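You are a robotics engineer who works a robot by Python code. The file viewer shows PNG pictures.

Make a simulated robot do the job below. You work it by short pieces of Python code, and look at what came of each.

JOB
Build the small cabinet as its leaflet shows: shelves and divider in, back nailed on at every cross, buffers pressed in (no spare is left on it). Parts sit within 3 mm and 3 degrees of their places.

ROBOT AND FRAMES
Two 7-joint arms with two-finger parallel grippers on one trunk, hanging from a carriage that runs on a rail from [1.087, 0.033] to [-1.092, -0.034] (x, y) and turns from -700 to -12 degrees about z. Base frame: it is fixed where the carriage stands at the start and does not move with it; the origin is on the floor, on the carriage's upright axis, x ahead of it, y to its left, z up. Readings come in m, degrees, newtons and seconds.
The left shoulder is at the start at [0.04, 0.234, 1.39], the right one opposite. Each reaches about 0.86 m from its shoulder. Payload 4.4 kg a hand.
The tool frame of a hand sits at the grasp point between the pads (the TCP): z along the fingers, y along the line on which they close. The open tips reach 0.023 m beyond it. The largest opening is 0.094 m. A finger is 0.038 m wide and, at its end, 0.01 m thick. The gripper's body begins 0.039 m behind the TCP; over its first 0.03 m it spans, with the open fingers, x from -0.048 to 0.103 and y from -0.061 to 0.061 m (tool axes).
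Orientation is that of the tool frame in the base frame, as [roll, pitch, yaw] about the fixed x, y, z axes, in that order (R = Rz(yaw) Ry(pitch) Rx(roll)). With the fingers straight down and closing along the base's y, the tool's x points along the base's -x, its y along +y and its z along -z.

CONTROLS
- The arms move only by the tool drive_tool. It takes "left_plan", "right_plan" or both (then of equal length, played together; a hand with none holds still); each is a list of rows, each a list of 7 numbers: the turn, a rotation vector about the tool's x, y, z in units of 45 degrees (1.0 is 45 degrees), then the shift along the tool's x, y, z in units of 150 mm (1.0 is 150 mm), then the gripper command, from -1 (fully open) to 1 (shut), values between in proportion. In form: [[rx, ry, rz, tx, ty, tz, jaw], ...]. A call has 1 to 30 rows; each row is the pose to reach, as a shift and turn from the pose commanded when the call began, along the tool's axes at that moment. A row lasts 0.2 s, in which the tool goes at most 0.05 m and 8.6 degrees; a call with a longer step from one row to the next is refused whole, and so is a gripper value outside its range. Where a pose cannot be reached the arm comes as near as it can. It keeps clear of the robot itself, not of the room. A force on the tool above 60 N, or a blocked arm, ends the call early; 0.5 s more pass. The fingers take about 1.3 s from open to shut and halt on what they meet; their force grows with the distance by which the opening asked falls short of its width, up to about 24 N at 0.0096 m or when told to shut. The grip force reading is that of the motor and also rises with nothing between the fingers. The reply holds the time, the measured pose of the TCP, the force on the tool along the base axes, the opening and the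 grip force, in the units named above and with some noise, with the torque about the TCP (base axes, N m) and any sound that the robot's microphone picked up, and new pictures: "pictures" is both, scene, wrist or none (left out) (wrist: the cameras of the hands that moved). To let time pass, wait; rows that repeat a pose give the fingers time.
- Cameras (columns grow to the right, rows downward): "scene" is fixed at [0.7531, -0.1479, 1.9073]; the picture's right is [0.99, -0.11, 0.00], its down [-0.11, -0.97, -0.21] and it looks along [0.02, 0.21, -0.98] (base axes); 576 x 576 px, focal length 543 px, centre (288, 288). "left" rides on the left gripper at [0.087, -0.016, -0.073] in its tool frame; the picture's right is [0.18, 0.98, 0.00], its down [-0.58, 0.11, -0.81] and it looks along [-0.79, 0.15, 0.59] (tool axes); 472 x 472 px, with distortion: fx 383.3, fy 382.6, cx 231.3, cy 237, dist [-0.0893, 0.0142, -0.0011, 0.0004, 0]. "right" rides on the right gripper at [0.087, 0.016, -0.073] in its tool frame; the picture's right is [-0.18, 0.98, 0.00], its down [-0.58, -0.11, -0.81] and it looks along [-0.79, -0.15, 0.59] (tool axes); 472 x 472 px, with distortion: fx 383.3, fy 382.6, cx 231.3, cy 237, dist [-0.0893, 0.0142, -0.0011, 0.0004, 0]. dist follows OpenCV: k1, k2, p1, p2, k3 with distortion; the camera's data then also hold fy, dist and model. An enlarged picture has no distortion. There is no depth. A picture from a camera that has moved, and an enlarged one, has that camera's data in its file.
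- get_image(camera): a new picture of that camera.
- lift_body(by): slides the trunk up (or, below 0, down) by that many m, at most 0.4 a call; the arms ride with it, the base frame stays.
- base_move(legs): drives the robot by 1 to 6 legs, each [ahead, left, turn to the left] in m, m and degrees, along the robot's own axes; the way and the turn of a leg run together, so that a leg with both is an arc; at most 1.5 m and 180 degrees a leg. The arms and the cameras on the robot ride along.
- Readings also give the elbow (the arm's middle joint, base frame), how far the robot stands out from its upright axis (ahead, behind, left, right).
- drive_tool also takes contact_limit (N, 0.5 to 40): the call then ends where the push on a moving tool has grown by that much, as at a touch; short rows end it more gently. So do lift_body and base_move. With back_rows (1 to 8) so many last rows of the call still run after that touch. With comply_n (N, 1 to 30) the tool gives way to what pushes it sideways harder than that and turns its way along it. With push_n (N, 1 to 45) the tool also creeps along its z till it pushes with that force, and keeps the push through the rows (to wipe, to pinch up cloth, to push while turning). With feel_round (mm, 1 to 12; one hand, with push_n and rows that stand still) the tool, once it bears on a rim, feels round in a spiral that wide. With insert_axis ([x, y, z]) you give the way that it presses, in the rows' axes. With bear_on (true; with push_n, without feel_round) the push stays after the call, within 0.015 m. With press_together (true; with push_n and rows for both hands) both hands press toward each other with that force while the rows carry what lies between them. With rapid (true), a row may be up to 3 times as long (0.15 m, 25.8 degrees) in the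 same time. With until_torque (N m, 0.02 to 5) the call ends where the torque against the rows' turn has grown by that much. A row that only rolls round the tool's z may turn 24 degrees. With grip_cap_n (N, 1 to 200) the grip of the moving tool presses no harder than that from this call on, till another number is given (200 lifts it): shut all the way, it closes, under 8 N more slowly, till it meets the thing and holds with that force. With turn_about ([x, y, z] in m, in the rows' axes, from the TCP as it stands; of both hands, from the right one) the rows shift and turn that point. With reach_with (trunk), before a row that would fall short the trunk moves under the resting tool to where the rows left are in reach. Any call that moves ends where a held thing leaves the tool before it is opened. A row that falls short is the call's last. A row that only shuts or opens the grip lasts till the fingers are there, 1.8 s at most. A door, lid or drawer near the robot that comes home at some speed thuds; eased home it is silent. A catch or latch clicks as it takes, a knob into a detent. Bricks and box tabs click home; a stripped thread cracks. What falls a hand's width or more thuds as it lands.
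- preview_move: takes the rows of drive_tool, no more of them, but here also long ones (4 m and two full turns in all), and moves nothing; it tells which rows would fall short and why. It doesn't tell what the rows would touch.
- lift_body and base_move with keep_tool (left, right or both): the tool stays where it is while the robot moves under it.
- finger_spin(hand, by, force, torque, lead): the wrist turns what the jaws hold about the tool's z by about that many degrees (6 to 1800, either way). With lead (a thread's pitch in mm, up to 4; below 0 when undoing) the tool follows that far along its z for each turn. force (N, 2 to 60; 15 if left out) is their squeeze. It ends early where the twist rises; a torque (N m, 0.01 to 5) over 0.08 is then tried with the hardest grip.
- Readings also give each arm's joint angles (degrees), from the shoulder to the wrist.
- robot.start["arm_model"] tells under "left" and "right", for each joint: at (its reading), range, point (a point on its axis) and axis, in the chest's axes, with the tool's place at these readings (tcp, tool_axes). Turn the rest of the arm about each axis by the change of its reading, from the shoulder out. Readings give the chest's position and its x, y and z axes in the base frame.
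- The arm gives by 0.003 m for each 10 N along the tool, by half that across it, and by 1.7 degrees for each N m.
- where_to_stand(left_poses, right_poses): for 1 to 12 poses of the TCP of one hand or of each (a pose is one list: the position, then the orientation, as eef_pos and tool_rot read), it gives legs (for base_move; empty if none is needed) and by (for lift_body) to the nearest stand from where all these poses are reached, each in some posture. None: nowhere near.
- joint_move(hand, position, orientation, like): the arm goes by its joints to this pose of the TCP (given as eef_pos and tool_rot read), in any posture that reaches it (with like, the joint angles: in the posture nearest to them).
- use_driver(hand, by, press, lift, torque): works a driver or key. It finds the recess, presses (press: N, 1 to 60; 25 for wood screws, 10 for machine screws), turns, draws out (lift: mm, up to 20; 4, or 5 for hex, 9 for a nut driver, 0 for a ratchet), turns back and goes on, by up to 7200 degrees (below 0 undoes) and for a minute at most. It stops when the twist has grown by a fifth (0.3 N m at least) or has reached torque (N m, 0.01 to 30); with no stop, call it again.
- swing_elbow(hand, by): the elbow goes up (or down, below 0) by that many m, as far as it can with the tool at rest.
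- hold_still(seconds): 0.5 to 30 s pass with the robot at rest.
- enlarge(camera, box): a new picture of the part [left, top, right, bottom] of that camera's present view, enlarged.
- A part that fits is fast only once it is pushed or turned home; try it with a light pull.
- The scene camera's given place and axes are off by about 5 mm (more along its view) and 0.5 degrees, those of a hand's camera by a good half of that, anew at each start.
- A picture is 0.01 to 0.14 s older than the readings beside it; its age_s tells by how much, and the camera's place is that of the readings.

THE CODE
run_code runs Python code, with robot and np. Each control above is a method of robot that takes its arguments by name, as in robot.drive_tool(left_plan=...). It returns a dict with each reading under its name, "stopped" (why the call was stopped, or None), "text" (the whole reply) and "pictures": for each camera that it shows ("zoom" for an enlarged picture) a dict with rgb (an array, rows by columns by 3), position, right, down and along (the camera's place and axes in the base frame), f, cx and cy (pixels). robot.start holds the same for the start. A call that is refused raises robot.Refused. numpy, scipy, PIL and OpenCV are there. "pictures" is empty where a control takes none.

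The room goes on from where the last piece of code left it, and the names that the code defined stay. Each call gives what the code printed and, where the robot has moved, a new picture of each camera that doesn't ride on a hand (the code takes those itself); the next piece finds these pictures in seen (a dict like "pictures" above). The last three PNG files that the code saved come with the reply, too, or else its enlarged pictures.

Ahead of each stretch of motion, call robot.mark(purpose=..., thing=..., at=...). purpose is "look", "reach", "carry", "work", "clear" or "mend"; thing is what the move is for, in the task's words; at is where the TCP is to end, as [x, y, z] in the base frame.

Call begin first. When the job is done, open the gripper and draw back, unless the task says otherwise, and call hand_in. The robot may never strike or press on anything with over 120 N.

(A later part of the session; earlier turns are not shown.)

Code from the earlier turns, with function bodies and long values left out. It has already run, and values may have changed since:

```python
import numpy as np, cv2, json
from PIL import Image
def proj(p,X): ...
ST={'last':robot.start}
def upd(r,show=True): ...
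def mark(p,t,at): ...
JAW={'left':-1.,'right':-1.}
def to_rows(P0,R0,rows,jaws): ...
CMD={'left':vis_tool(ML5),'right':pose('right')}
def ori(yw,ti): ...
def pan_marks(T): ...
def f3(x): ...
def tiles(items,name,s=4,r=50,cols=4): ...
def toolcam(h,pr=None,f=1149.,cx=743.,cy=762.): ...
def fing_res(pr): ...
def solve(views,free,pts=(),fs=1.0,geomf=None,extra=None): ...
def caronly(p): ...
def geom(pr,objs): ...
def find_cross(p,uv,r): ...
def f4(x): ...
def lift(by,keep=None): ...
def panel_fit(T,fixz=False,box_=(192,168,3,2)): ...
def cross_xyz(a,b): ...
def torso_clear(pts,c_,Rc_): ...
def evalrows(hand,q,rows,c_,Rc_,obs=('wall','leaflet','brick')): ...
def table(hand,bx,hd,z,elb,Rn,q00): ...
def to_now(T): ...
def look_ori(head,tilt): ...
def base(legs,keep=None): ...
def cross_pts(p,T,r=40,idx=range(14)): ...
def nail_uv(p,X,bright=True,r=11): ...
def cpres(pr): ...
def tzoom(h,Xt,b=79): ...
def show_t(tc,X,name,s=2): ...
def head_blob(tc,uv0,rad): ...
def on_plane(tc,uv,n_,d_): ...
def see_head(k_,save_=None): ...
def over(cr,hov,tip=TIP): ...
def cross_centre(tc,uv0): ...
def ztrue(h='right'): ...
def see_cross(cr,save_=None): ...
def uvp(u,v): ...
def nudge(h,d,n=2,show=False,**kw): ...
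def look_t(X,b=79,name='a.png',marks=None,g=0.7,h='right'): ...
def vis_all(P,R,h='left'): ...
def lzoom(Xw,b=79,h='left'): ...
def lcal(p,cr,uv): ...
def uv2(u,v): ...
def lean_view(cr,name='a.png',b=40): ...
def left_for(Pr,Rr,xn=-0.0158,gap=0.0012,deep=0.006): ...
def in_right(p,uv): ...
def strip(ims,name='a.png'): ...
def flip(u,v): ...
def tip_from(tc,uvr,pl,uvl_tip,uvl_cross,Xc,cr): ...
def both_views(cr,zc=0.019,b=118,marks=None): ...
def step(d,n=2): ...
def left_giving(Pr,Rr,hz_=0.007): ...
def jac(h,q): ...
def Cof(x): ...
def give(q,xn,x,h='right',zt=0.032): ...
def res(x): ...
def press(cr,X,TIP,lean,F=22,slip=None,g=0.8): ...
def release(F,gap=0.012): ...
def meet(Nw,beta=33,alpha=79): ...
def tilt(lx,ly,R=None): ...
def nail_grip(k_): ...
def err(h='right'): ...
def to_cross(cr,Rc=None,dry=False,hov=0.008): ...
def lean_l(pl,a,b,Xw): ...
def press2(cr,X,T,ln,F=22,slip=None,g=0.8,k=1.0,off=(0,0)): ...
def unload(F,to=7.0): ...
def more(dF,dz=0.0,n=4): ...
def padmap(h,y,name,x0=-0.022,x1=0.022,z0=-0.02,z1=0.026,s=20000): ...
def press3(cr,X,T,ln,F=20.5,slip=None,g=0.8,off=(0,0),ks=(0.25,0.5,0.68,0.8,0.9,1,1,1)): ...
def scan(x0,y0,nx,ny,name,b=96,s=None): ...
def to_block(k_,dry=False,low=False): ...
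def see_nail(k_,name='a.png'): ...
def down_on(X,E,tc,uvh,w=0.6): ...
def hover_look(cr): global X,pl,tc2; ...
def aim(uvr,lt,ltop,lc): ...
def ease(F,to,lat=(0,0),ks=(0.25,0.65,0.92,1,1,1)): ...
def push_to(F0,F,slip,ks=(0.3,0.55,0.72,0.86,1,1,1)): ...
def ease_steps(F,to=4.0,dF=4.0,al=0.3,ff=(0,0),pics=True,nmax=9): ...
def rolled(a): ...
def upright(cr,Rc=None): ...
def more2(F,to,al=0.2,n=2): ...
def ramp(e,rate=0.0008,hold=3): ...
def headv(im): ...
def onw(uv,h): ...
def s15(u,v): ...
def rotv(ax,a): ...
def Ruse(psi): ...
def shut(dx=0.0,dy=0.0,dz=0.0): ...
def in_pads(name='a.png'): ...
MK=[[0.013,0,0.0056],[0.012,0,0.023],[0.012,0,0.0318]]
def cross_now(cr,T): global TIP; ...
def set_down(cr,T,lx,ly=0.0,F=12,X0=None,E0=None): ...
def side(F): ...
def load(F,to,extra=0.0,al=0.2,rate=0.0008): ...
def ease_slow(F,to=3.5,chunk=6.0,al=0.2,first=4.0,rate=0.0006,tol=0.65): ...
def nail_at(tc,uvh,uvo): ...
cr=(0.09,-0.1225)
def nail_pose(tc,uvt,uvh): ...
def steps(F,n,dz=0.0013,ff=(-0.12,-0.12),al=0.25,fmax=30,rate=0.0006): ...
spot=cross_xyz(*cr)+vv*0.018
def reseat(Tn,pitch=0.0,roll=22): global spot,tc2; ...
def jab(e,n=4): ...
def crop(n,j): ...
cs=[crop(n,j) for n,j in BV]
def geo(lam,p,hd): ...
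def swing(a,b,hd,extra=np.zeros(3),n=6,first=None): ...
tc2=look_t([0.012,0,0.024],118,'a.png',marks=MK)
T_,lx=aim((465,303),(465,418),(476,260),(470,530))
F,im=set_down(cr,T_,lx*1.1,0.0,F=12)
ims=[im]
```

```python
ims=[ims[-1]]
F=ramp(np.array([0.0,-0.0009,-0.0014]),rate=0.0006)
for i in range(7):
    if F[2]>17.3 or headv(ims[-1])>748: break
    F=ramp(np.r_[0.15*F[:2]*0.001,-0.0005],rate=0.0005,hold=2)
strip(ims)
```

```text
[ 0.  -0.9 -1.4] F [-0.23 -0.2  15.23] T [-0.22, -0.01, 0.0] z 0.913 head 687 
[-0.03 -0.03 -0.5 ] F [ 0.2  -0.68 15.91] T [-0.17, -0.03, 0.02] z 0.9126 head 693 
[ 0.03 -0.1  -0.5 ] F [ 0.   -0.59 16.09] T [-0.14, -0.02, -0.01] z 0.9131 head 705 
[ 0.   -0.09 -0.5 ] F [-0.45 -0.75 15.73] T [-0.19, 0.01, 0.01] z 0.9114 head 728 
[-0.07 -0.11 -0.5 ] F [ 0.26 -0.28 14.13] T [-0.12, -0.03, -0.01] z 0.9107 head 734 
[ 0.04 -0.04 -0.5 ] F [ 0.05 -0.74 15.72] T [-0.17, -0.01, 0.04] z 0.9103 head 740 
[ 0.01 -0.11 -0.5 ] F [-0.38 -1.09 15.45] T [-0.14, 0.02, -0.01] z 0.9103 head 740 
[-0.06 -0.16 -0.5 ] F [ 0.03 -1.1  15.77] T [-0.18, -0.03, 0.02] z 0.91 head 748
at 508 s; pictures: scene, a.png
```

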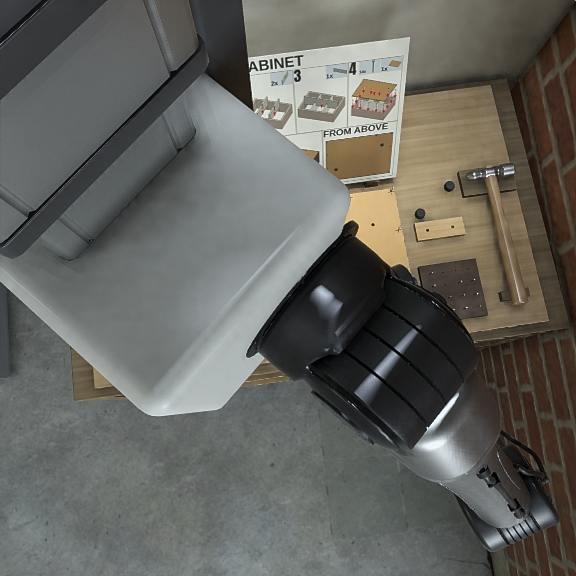

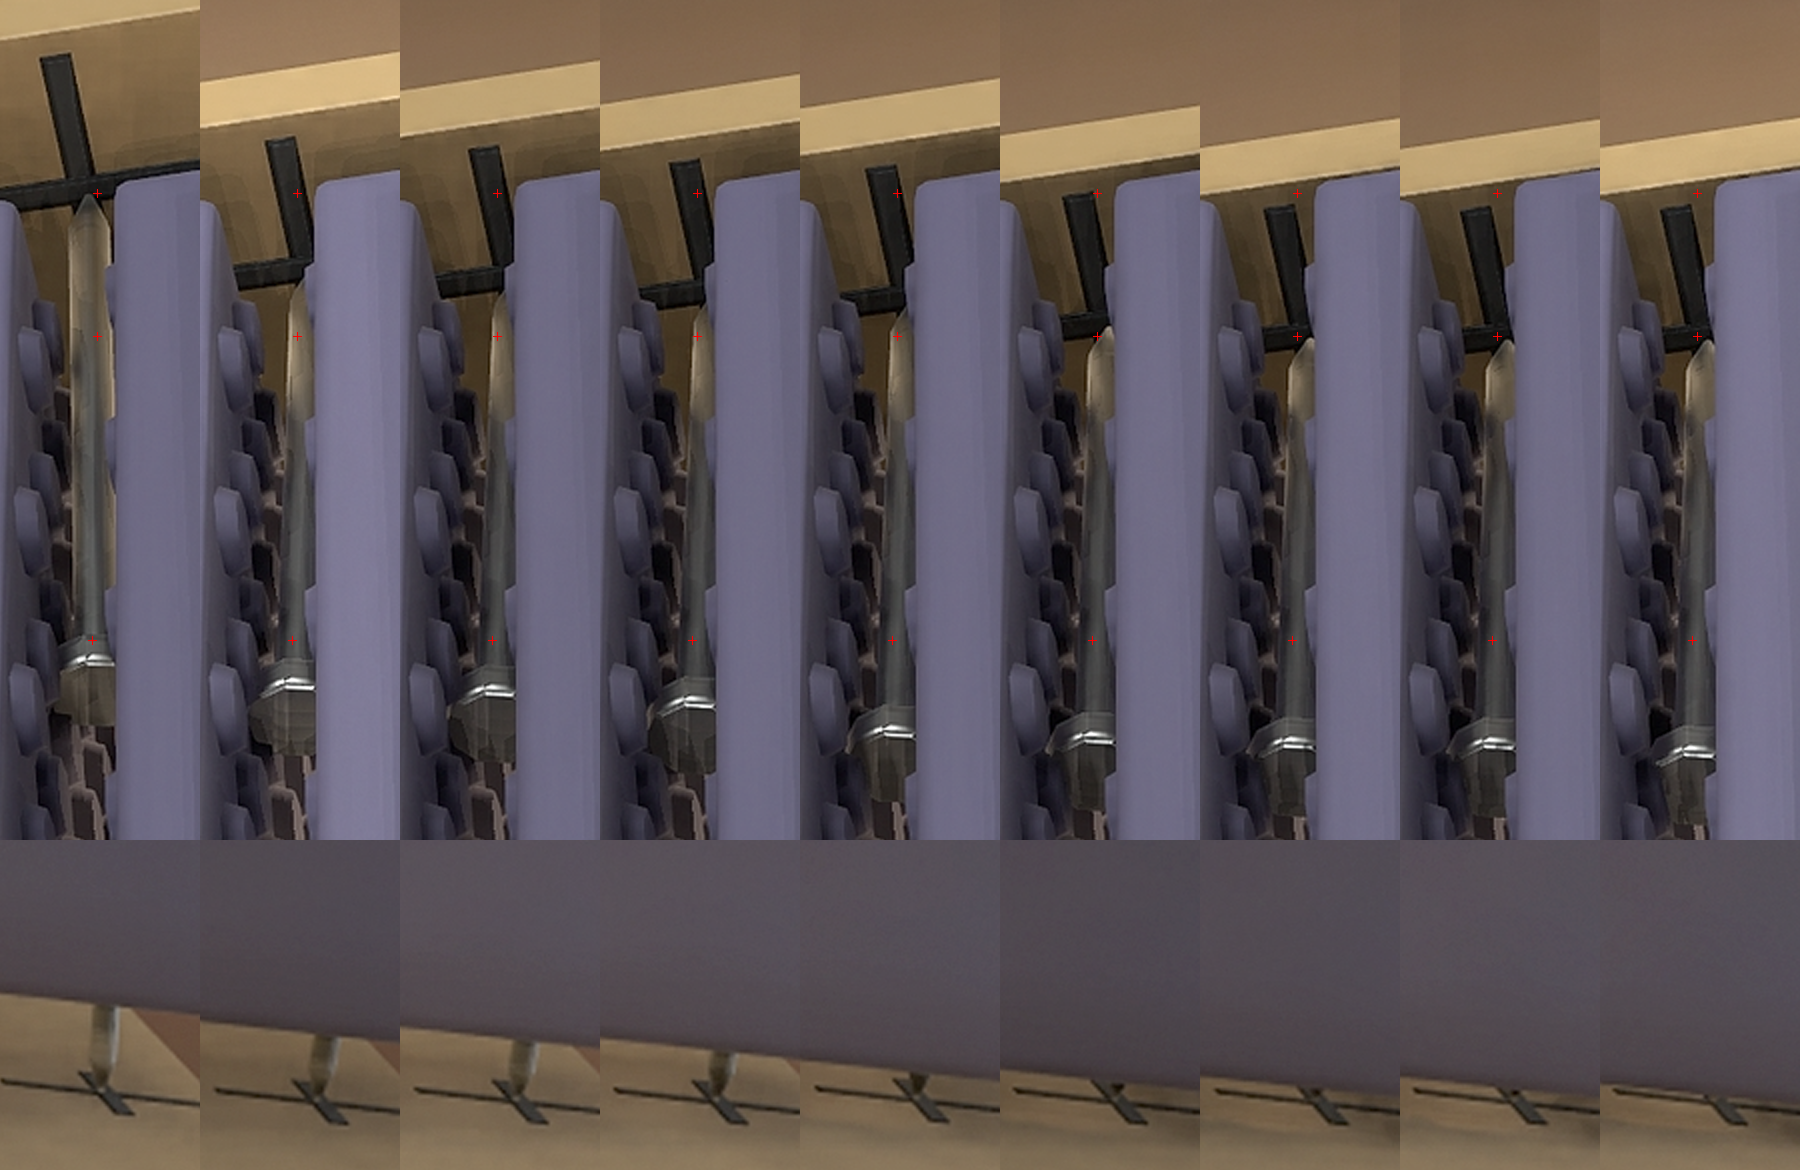

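```python
g=ST['last']['left_finger_gap']; print(g,ST['last']['left_grasp_force'])
outs=[]
for sgn in (-1,1):
    y=sgn*g/2; tcp_=tzoom('left',np.array([0.003,y,0.004]),200)
    xs=np.arange(-22,22,0.05); zs_=np.arange(-16,26,0.05); XX,ZZ=np.meshgrid(xs,zs_)
    uv=proj(tcp_,np.c_[XX.ravel()*1e-3,np.full(XX.size,y),ZZ.ravel()*1e-3]).astype(np.float32)
    im=cv2.remap(np.clip((tcp_['rgb']/255.)**0.6*255,0,255).astype(np.uint8),uv[:,0].reshape(XX.shape),uv[:,1].reshape(XX.shape),cv2.INTER_CUBIC)
    for x,z in [(13,5.8),(-13,5.8),(0,0),(19,23),(-19,23),(14.3,0)]: cv2.drawMarker(im,(int((x+22)/0.05),int((z+16)/0.05)),(255,0,0),cv2.MARKER_CROSS,15,1)
    outs.append(im)
Image.fromarray(np.hstack(outs)).save('a.png')
Image.fromarray(robot.get_image(camera='left')['pictures']['left']['rgb']).resize((944,944),Image.BICUBIC).save('b.png')
```

```text
0.0939 0.0
at 508 s; pictures: a.png, b.png
```

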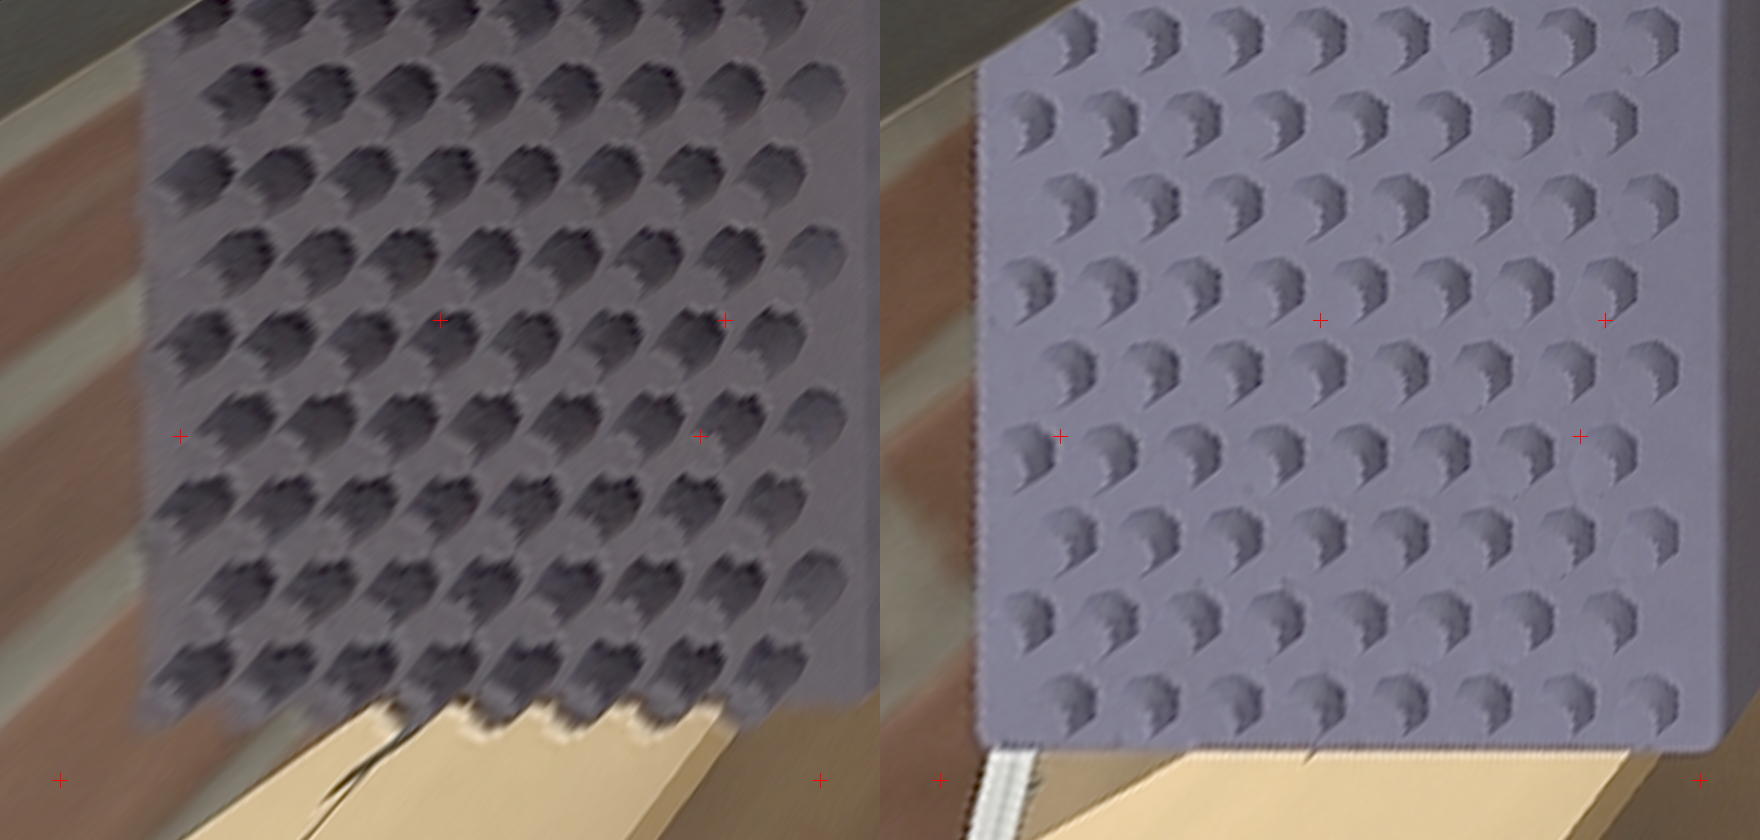

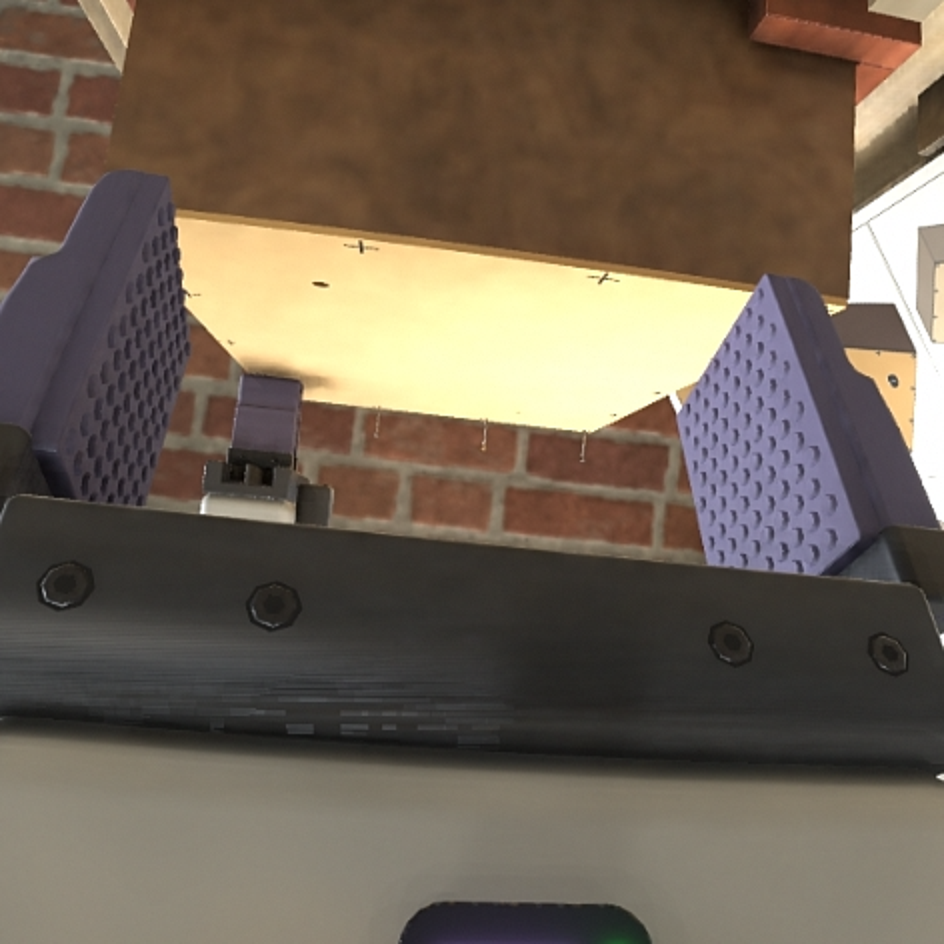

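```python
print(ST['last']['text'][-500:])
reseat(np.array([0.0120,-0.001,0.0355]),-2.0,22)
```

```text
e: [-0.18, -0.03, 0.02]
right_finger_gap: 0.0021
right_grasp_force: 23.9
right_joint angles: [0.0, 43.5, -62.5, 110.9, 19.4, -72.3, 13.9]
right_elbow: [1.004, -0.289, 1.199]
right joints allow a turn about the tool's z of: [210.0, -240.0]
trunk travel left (down, up): [-0.629, 0.141]
robot x, y, heading: [0.6417, 0.0219, 42.7]
stands out: [0.276, 0.263, 0.525, 0.551]
chest position: [0.6385, 0.019, 1.4914]
chest axes: [[0.7335, 0.6797, 0.0002], [-0.6797, 0.7335, -0.0006], [-0.0005, 0.0003, 1.0]]
err [ 0.5 -0.6 -0.4] height error 0.2 [-0.4, 0.2, 0.4] None
at 511 s; pictures: scene, a.png, b.png
```

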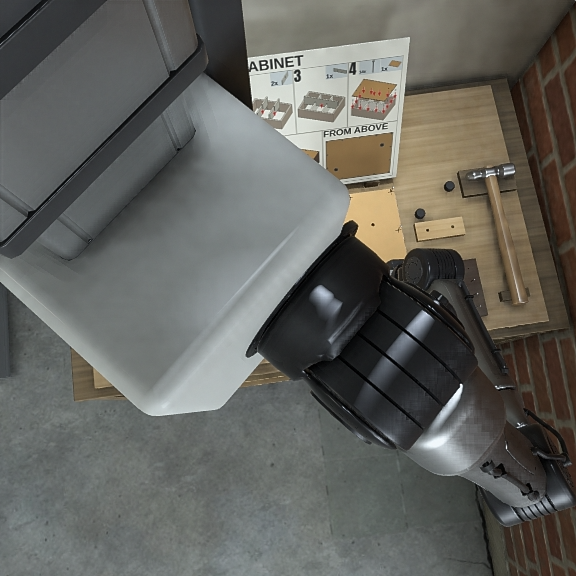

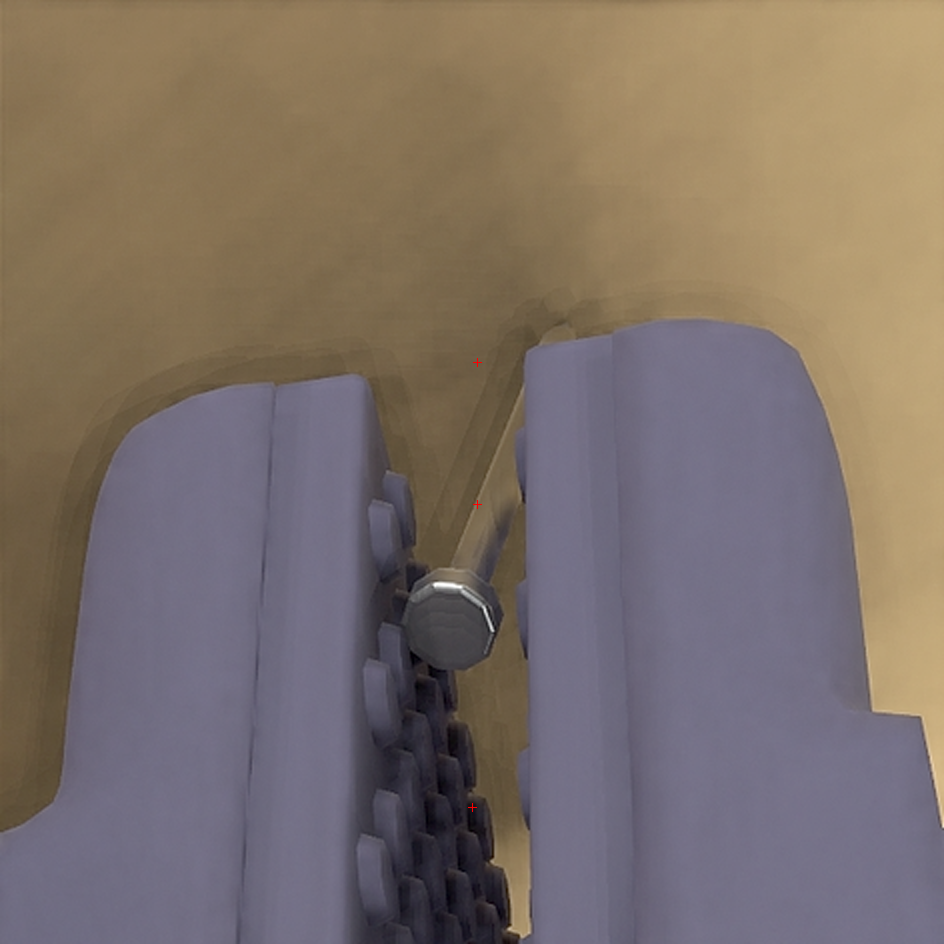

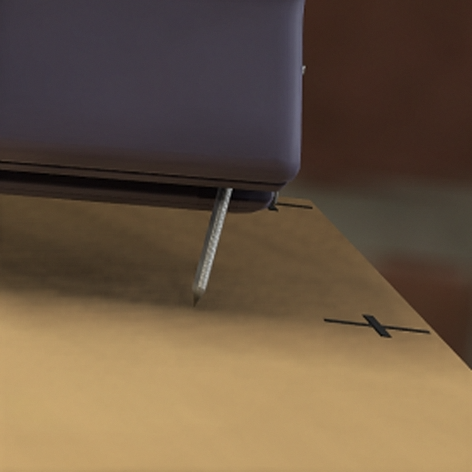

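```python
nail_pose(tc2,(566,318),(452,628))
r=robot.drive_tool(right_plan=[[0,0,0,0,0,0,1]]*2,pictures='none'); upd(r,False); JAW['right']=1.0; print(r['right_finger_gap'],r['right_contact_force'])
tc2=look_t([0.012,0,0.024],118,'a.png',marks=MK); p=lzoom(spot+[0,0,0.008],40); Image.fromarray(p['rgb'][::-1,::-1]).save('b.png')
```

```text
tip [ 8.8  3.2 38.3] head [14.7 -0.4 13. ]
tip [ 9.3  3.3 37.6] head [15.3 -0.3 12.3]
tip [ 9.8  3.3 36.9] head [15.9 -0.2 11.6]
0.0023 [-0.6, 0.1, 4.0]
at 512 s; pictures: scene, a.png, b.png
```

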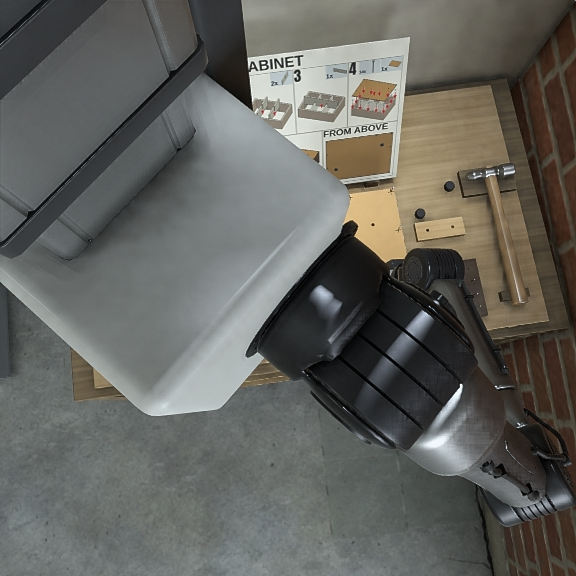

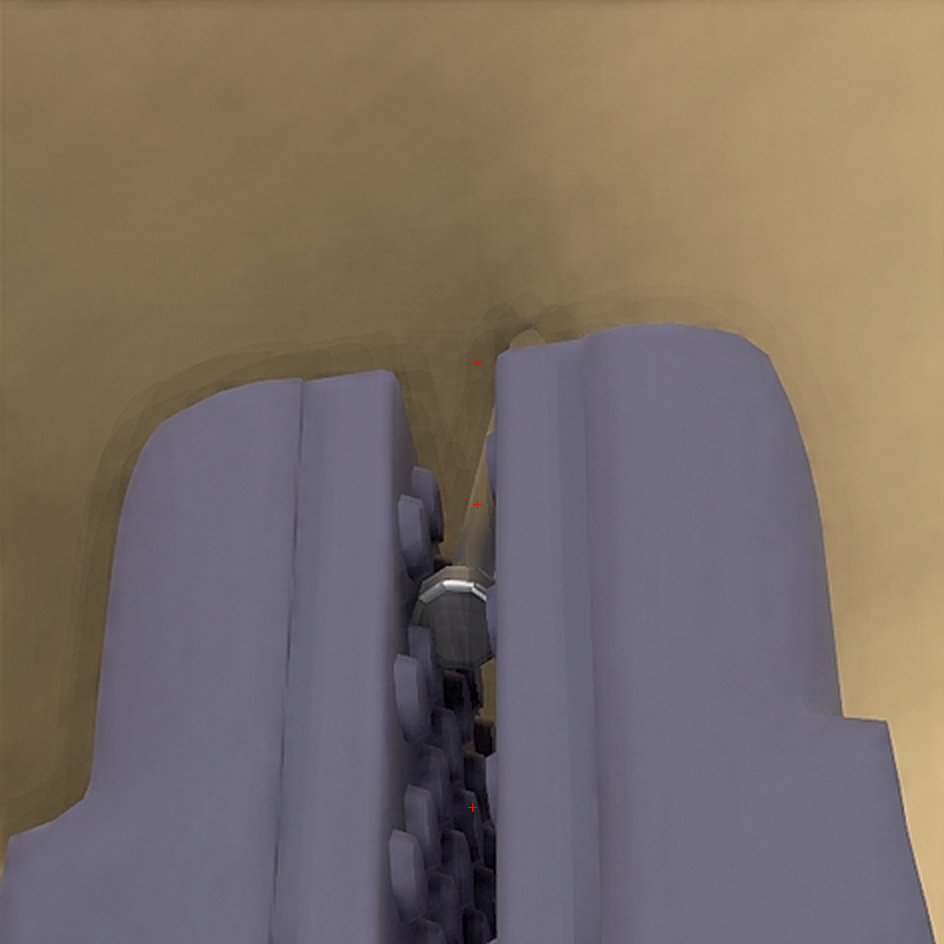

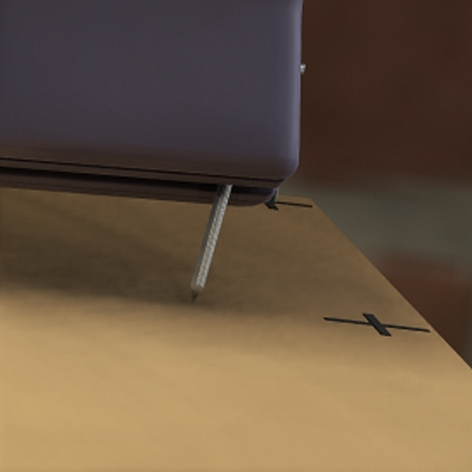

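```python
TIP=np.array([0.0095,0.0015,0.0378]); upright(cr); hover_look(cr)
```

```text
err [-0.9 -0.1 -0.1] 0.0023
cross in tool [11.4  2.6 44.9] expected [ 9.5  0.8 44.9] score 0.81
at 514 s; pictures: scene, b.png, a.png
```

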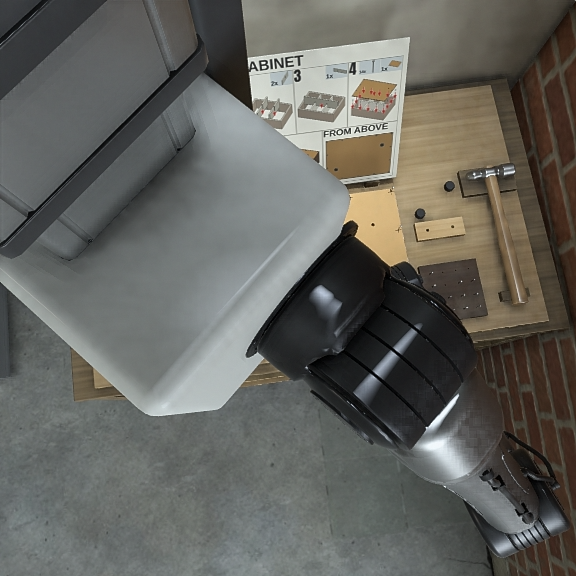

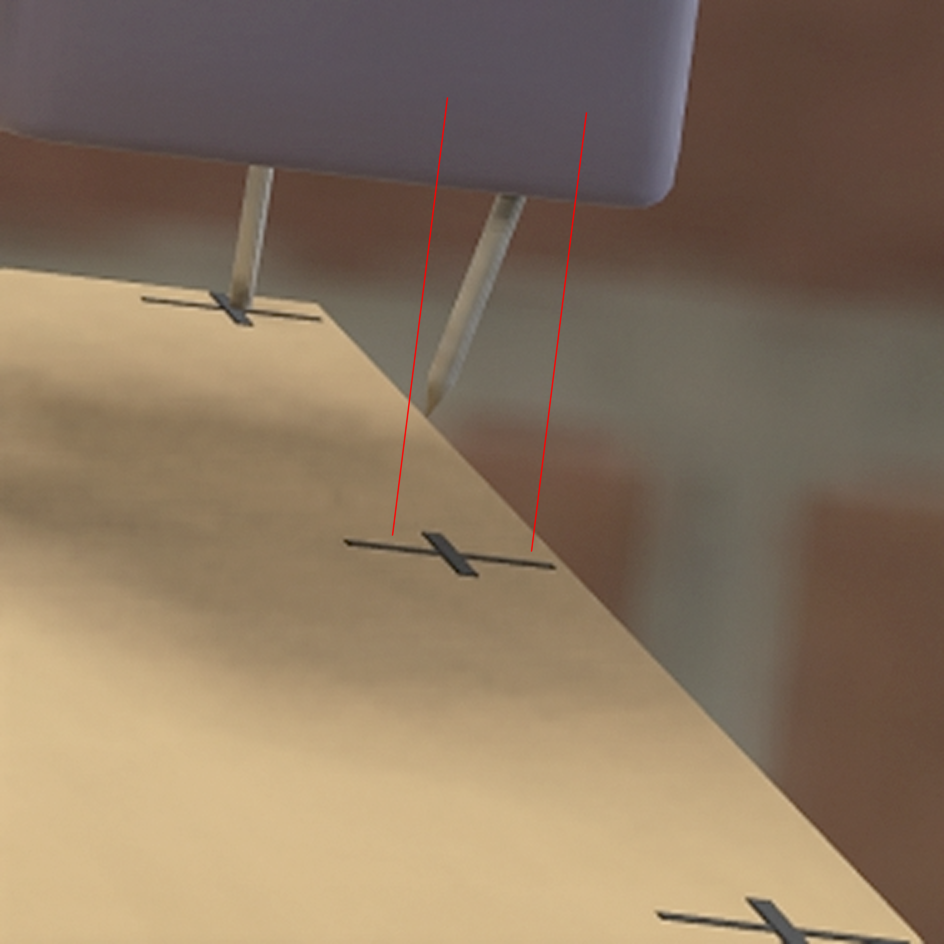

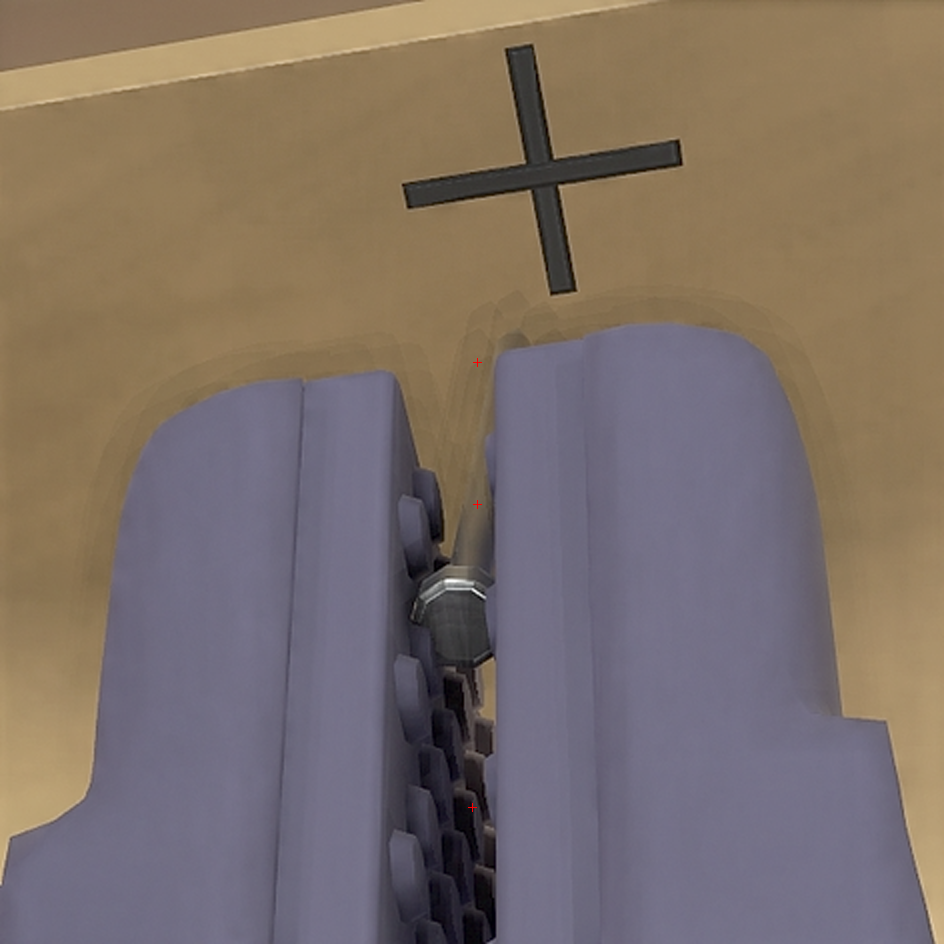

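```python
T_,lx=aim((519,327),(425,418),(512,195),(450,554))
HD=T_-0.0257*np.array([np.sin(lx),0.06,np.cos(lx)]); print('head',(HD*1000).round(1))
F,im=set_down(cr,T_,lx,np.radians(3),F=8); ims=[im]
mark('mend','nail',CMD['right'][0]+[0,0.008,-0.004])
F=swing((3,0),(-17,0),HD,np.array([0,0.0,-0.0005]),n=4); strip(ims); pl=lean_view(cr,'b.png',30)
```

```text
tip [ 9.33  1.28 37.32] cross [11.42  2.65 44.86] lean -13.8
head [15.5 -0.3 12.4]
near: cross-tip [-0.5  0.7  2.4] err [-0.1 -0.6  0.4] 0.72 [0.3, 0.4, 0.1]
down F [-0.3  -2.13  9.18] gv [0.05 0.07 0.34] head 430 
F [-0.35  1.27  7.42] head 442
at 518 s; pictures: scene, a.png, b.png
```

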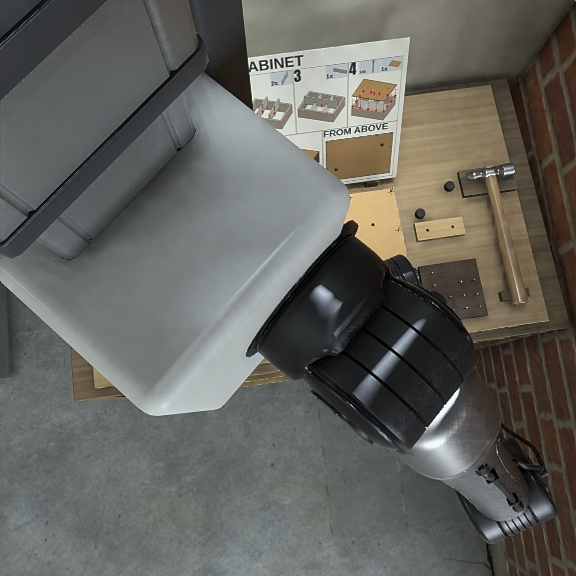

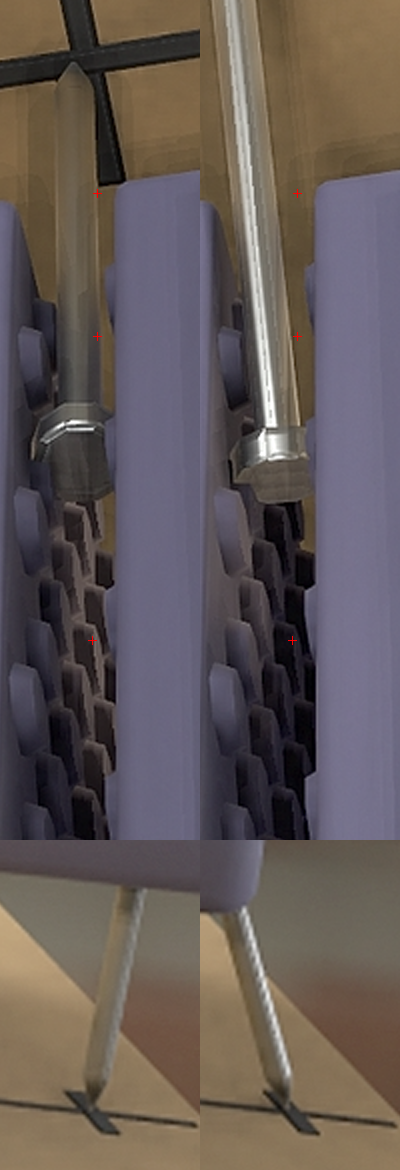

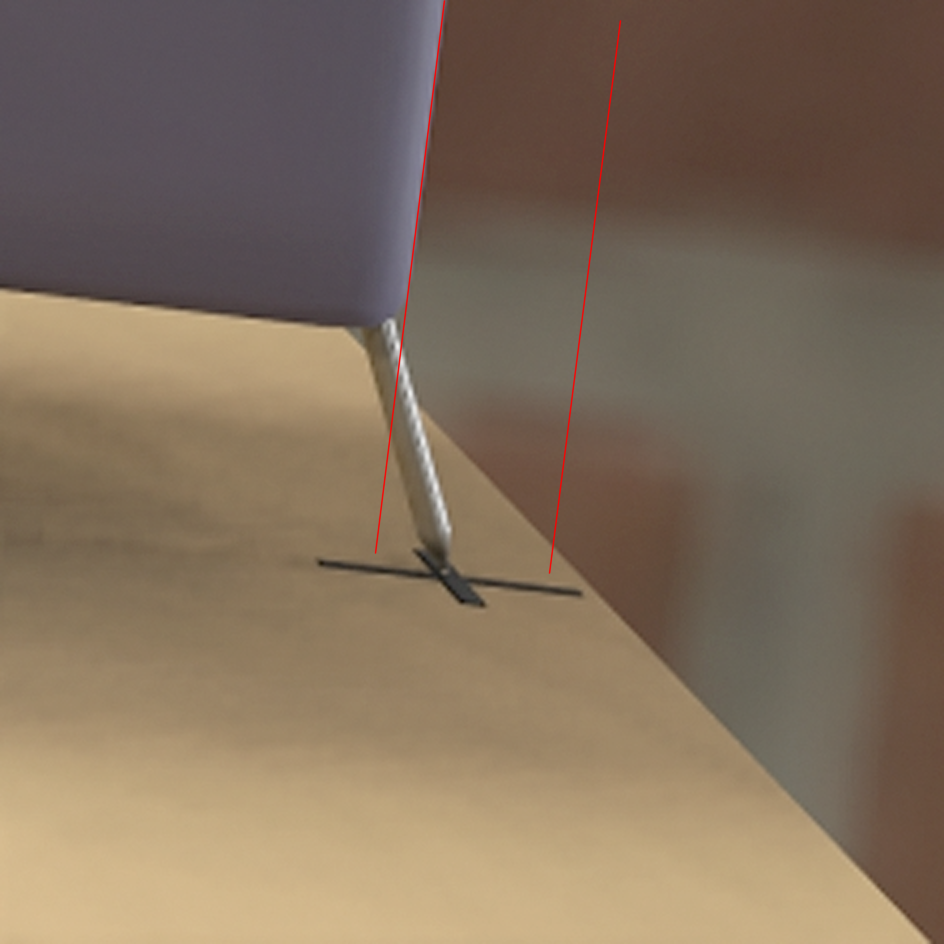

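```python
P,R=CMD['right']
pts=[(-0.1,-0.9,-1.4),(-0.25,-1.9,-2.9),(-0.35,-2.8,-4.2),(-0.35,-3.6,-5.1),(-0.35,-5.2,-5.2),(-0.35,-7.2,-5.2),(-0.35,-9.2,-5.3),(-0.35,-10.6,-5.5)]+[(-0.35,-11.0,-5.6)]*4
rows=[(P+np.array(p_)*0.001,R,0) for p_ in pts]
r=robot.drive_tool(right_plan=to_rows(P,R,rows,[1.0]*len(rows)),pictures='none'); upd(r,False); CMD['right']=rows[-1][:2]
F=np.array(r['right_mean force']); ims.append(both_views(cr,marks=MK)); print(F,headv(ims[-1]),r['right_eef_pos']); strip(ims); pl=lean_view(cr,'b.png',30)
```

```text
[ 0.63  2.91 12.29] 568 [0.9284, 0.0057, 0.9171]
at 520 s; pictures: scene, a.png, b.png
```

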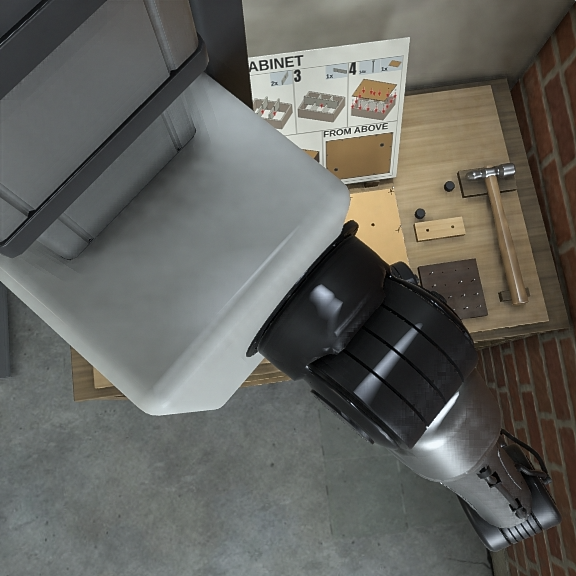

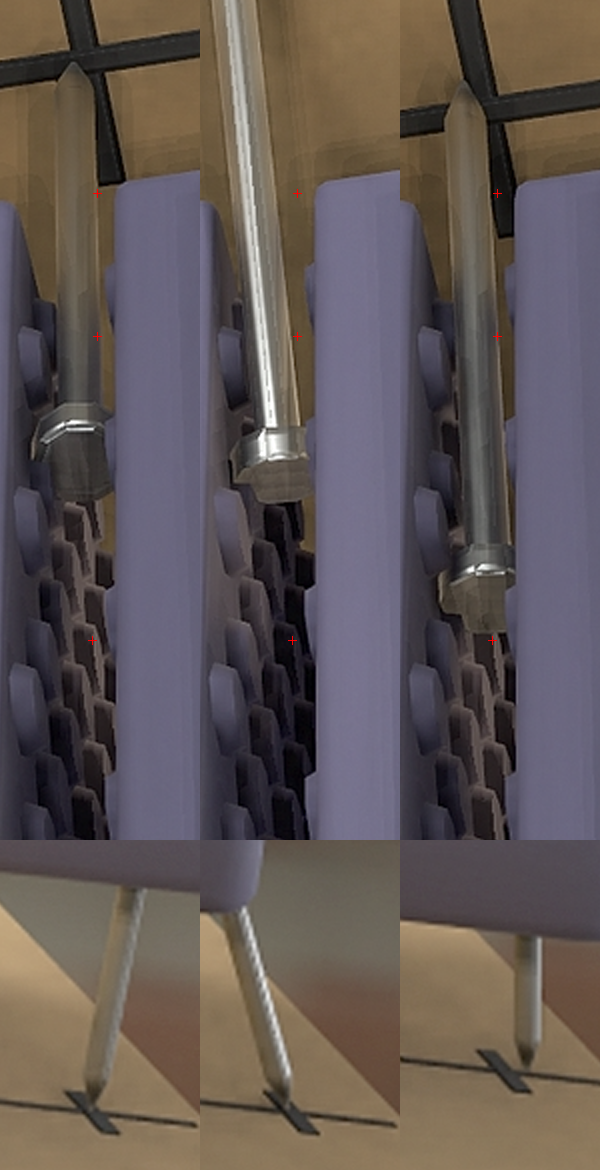

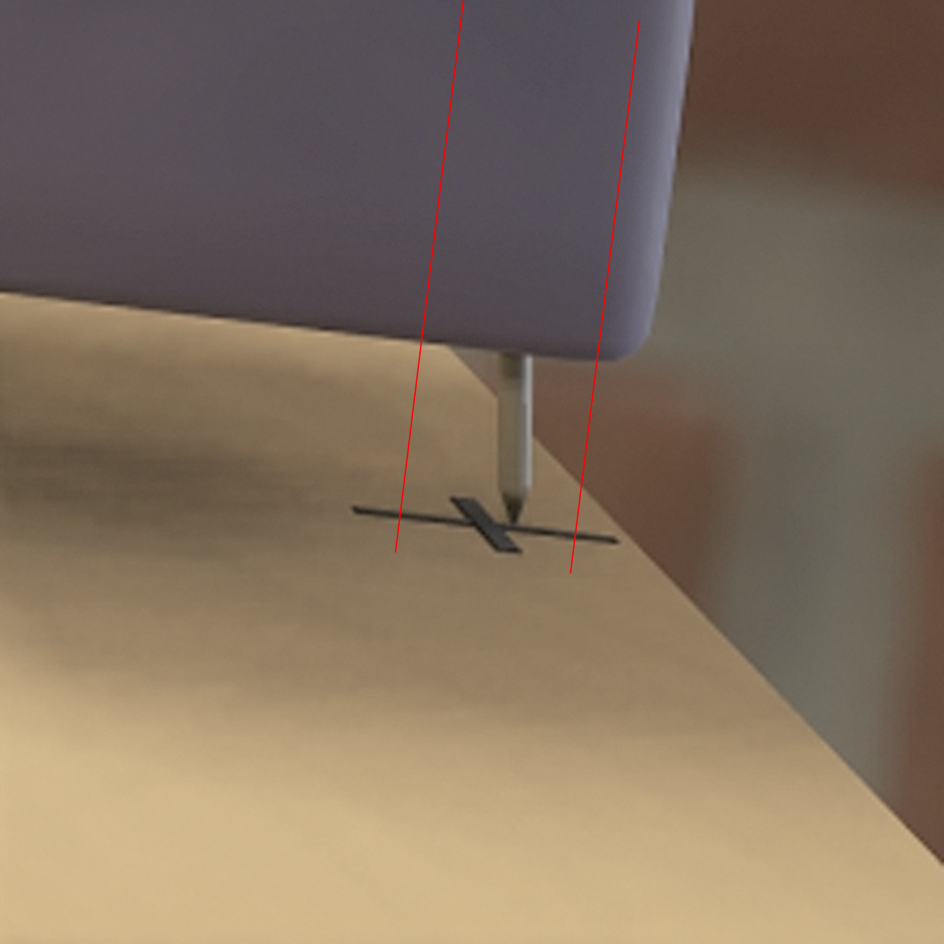

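```python
F=ramp(np.array([0.0003,-0.0024,0.0002]),rate=0.0008); strip(ims[-2:]); pl=lean_view(cr,'b.png',30)
```

```text
[ 0.3 -2.4  0.2] F [-0.48  1.19 13.23] T [-0.2, -0.06, -0.03] z 0.9181 head 573
at 522 s; pictures: scene, a.png, b.png
```

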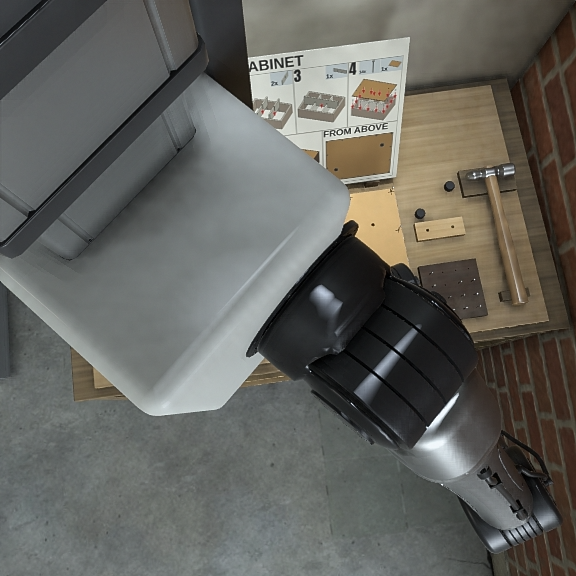

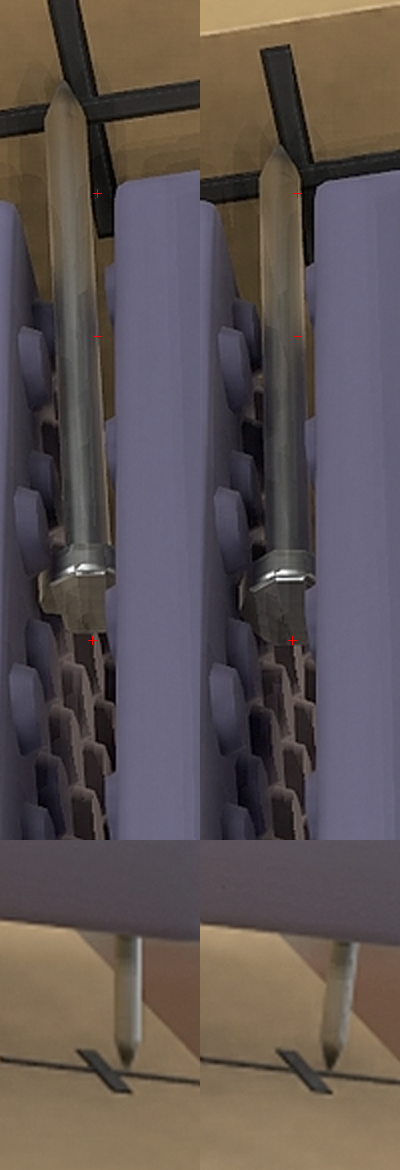

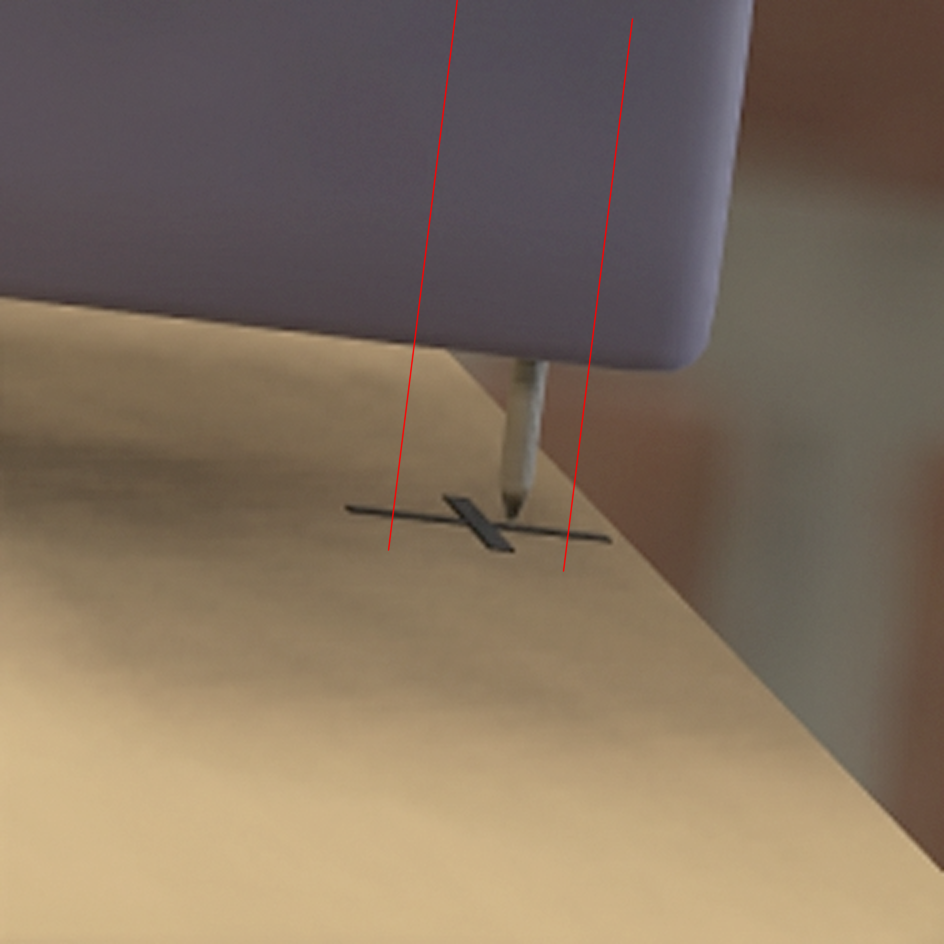

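```python
mark('work','nail',CMD['right'][0])
F=jab(np.array([-0.0016,-0.0014,-0.012]),n=5); strip(ims[-2:]); pl=lean_view(cr,'b.png',30); print([l for l in ST['last']['text'].split('\n') if not l.startswith(('left','right','chest'))])
```

```text
jab [ -1.6  -1.4 -12. ] F [ 0.52 -0.65 21.4 ] [0.5, -0.5, 21.9] T [-0.2, -0.02, 0.02] z 0.908 head 762 0.0024
['time_s: 523.0', 'trunk travel left (down, up): [-0.629, 0.141]', 'robot x, y, heading: [0.6417, 0.0219, 42.7]', 'stands out: [0.276, 0.263, 0.525, 0.553]']
at 523 s; pictures: scene, a.png, b.png
```

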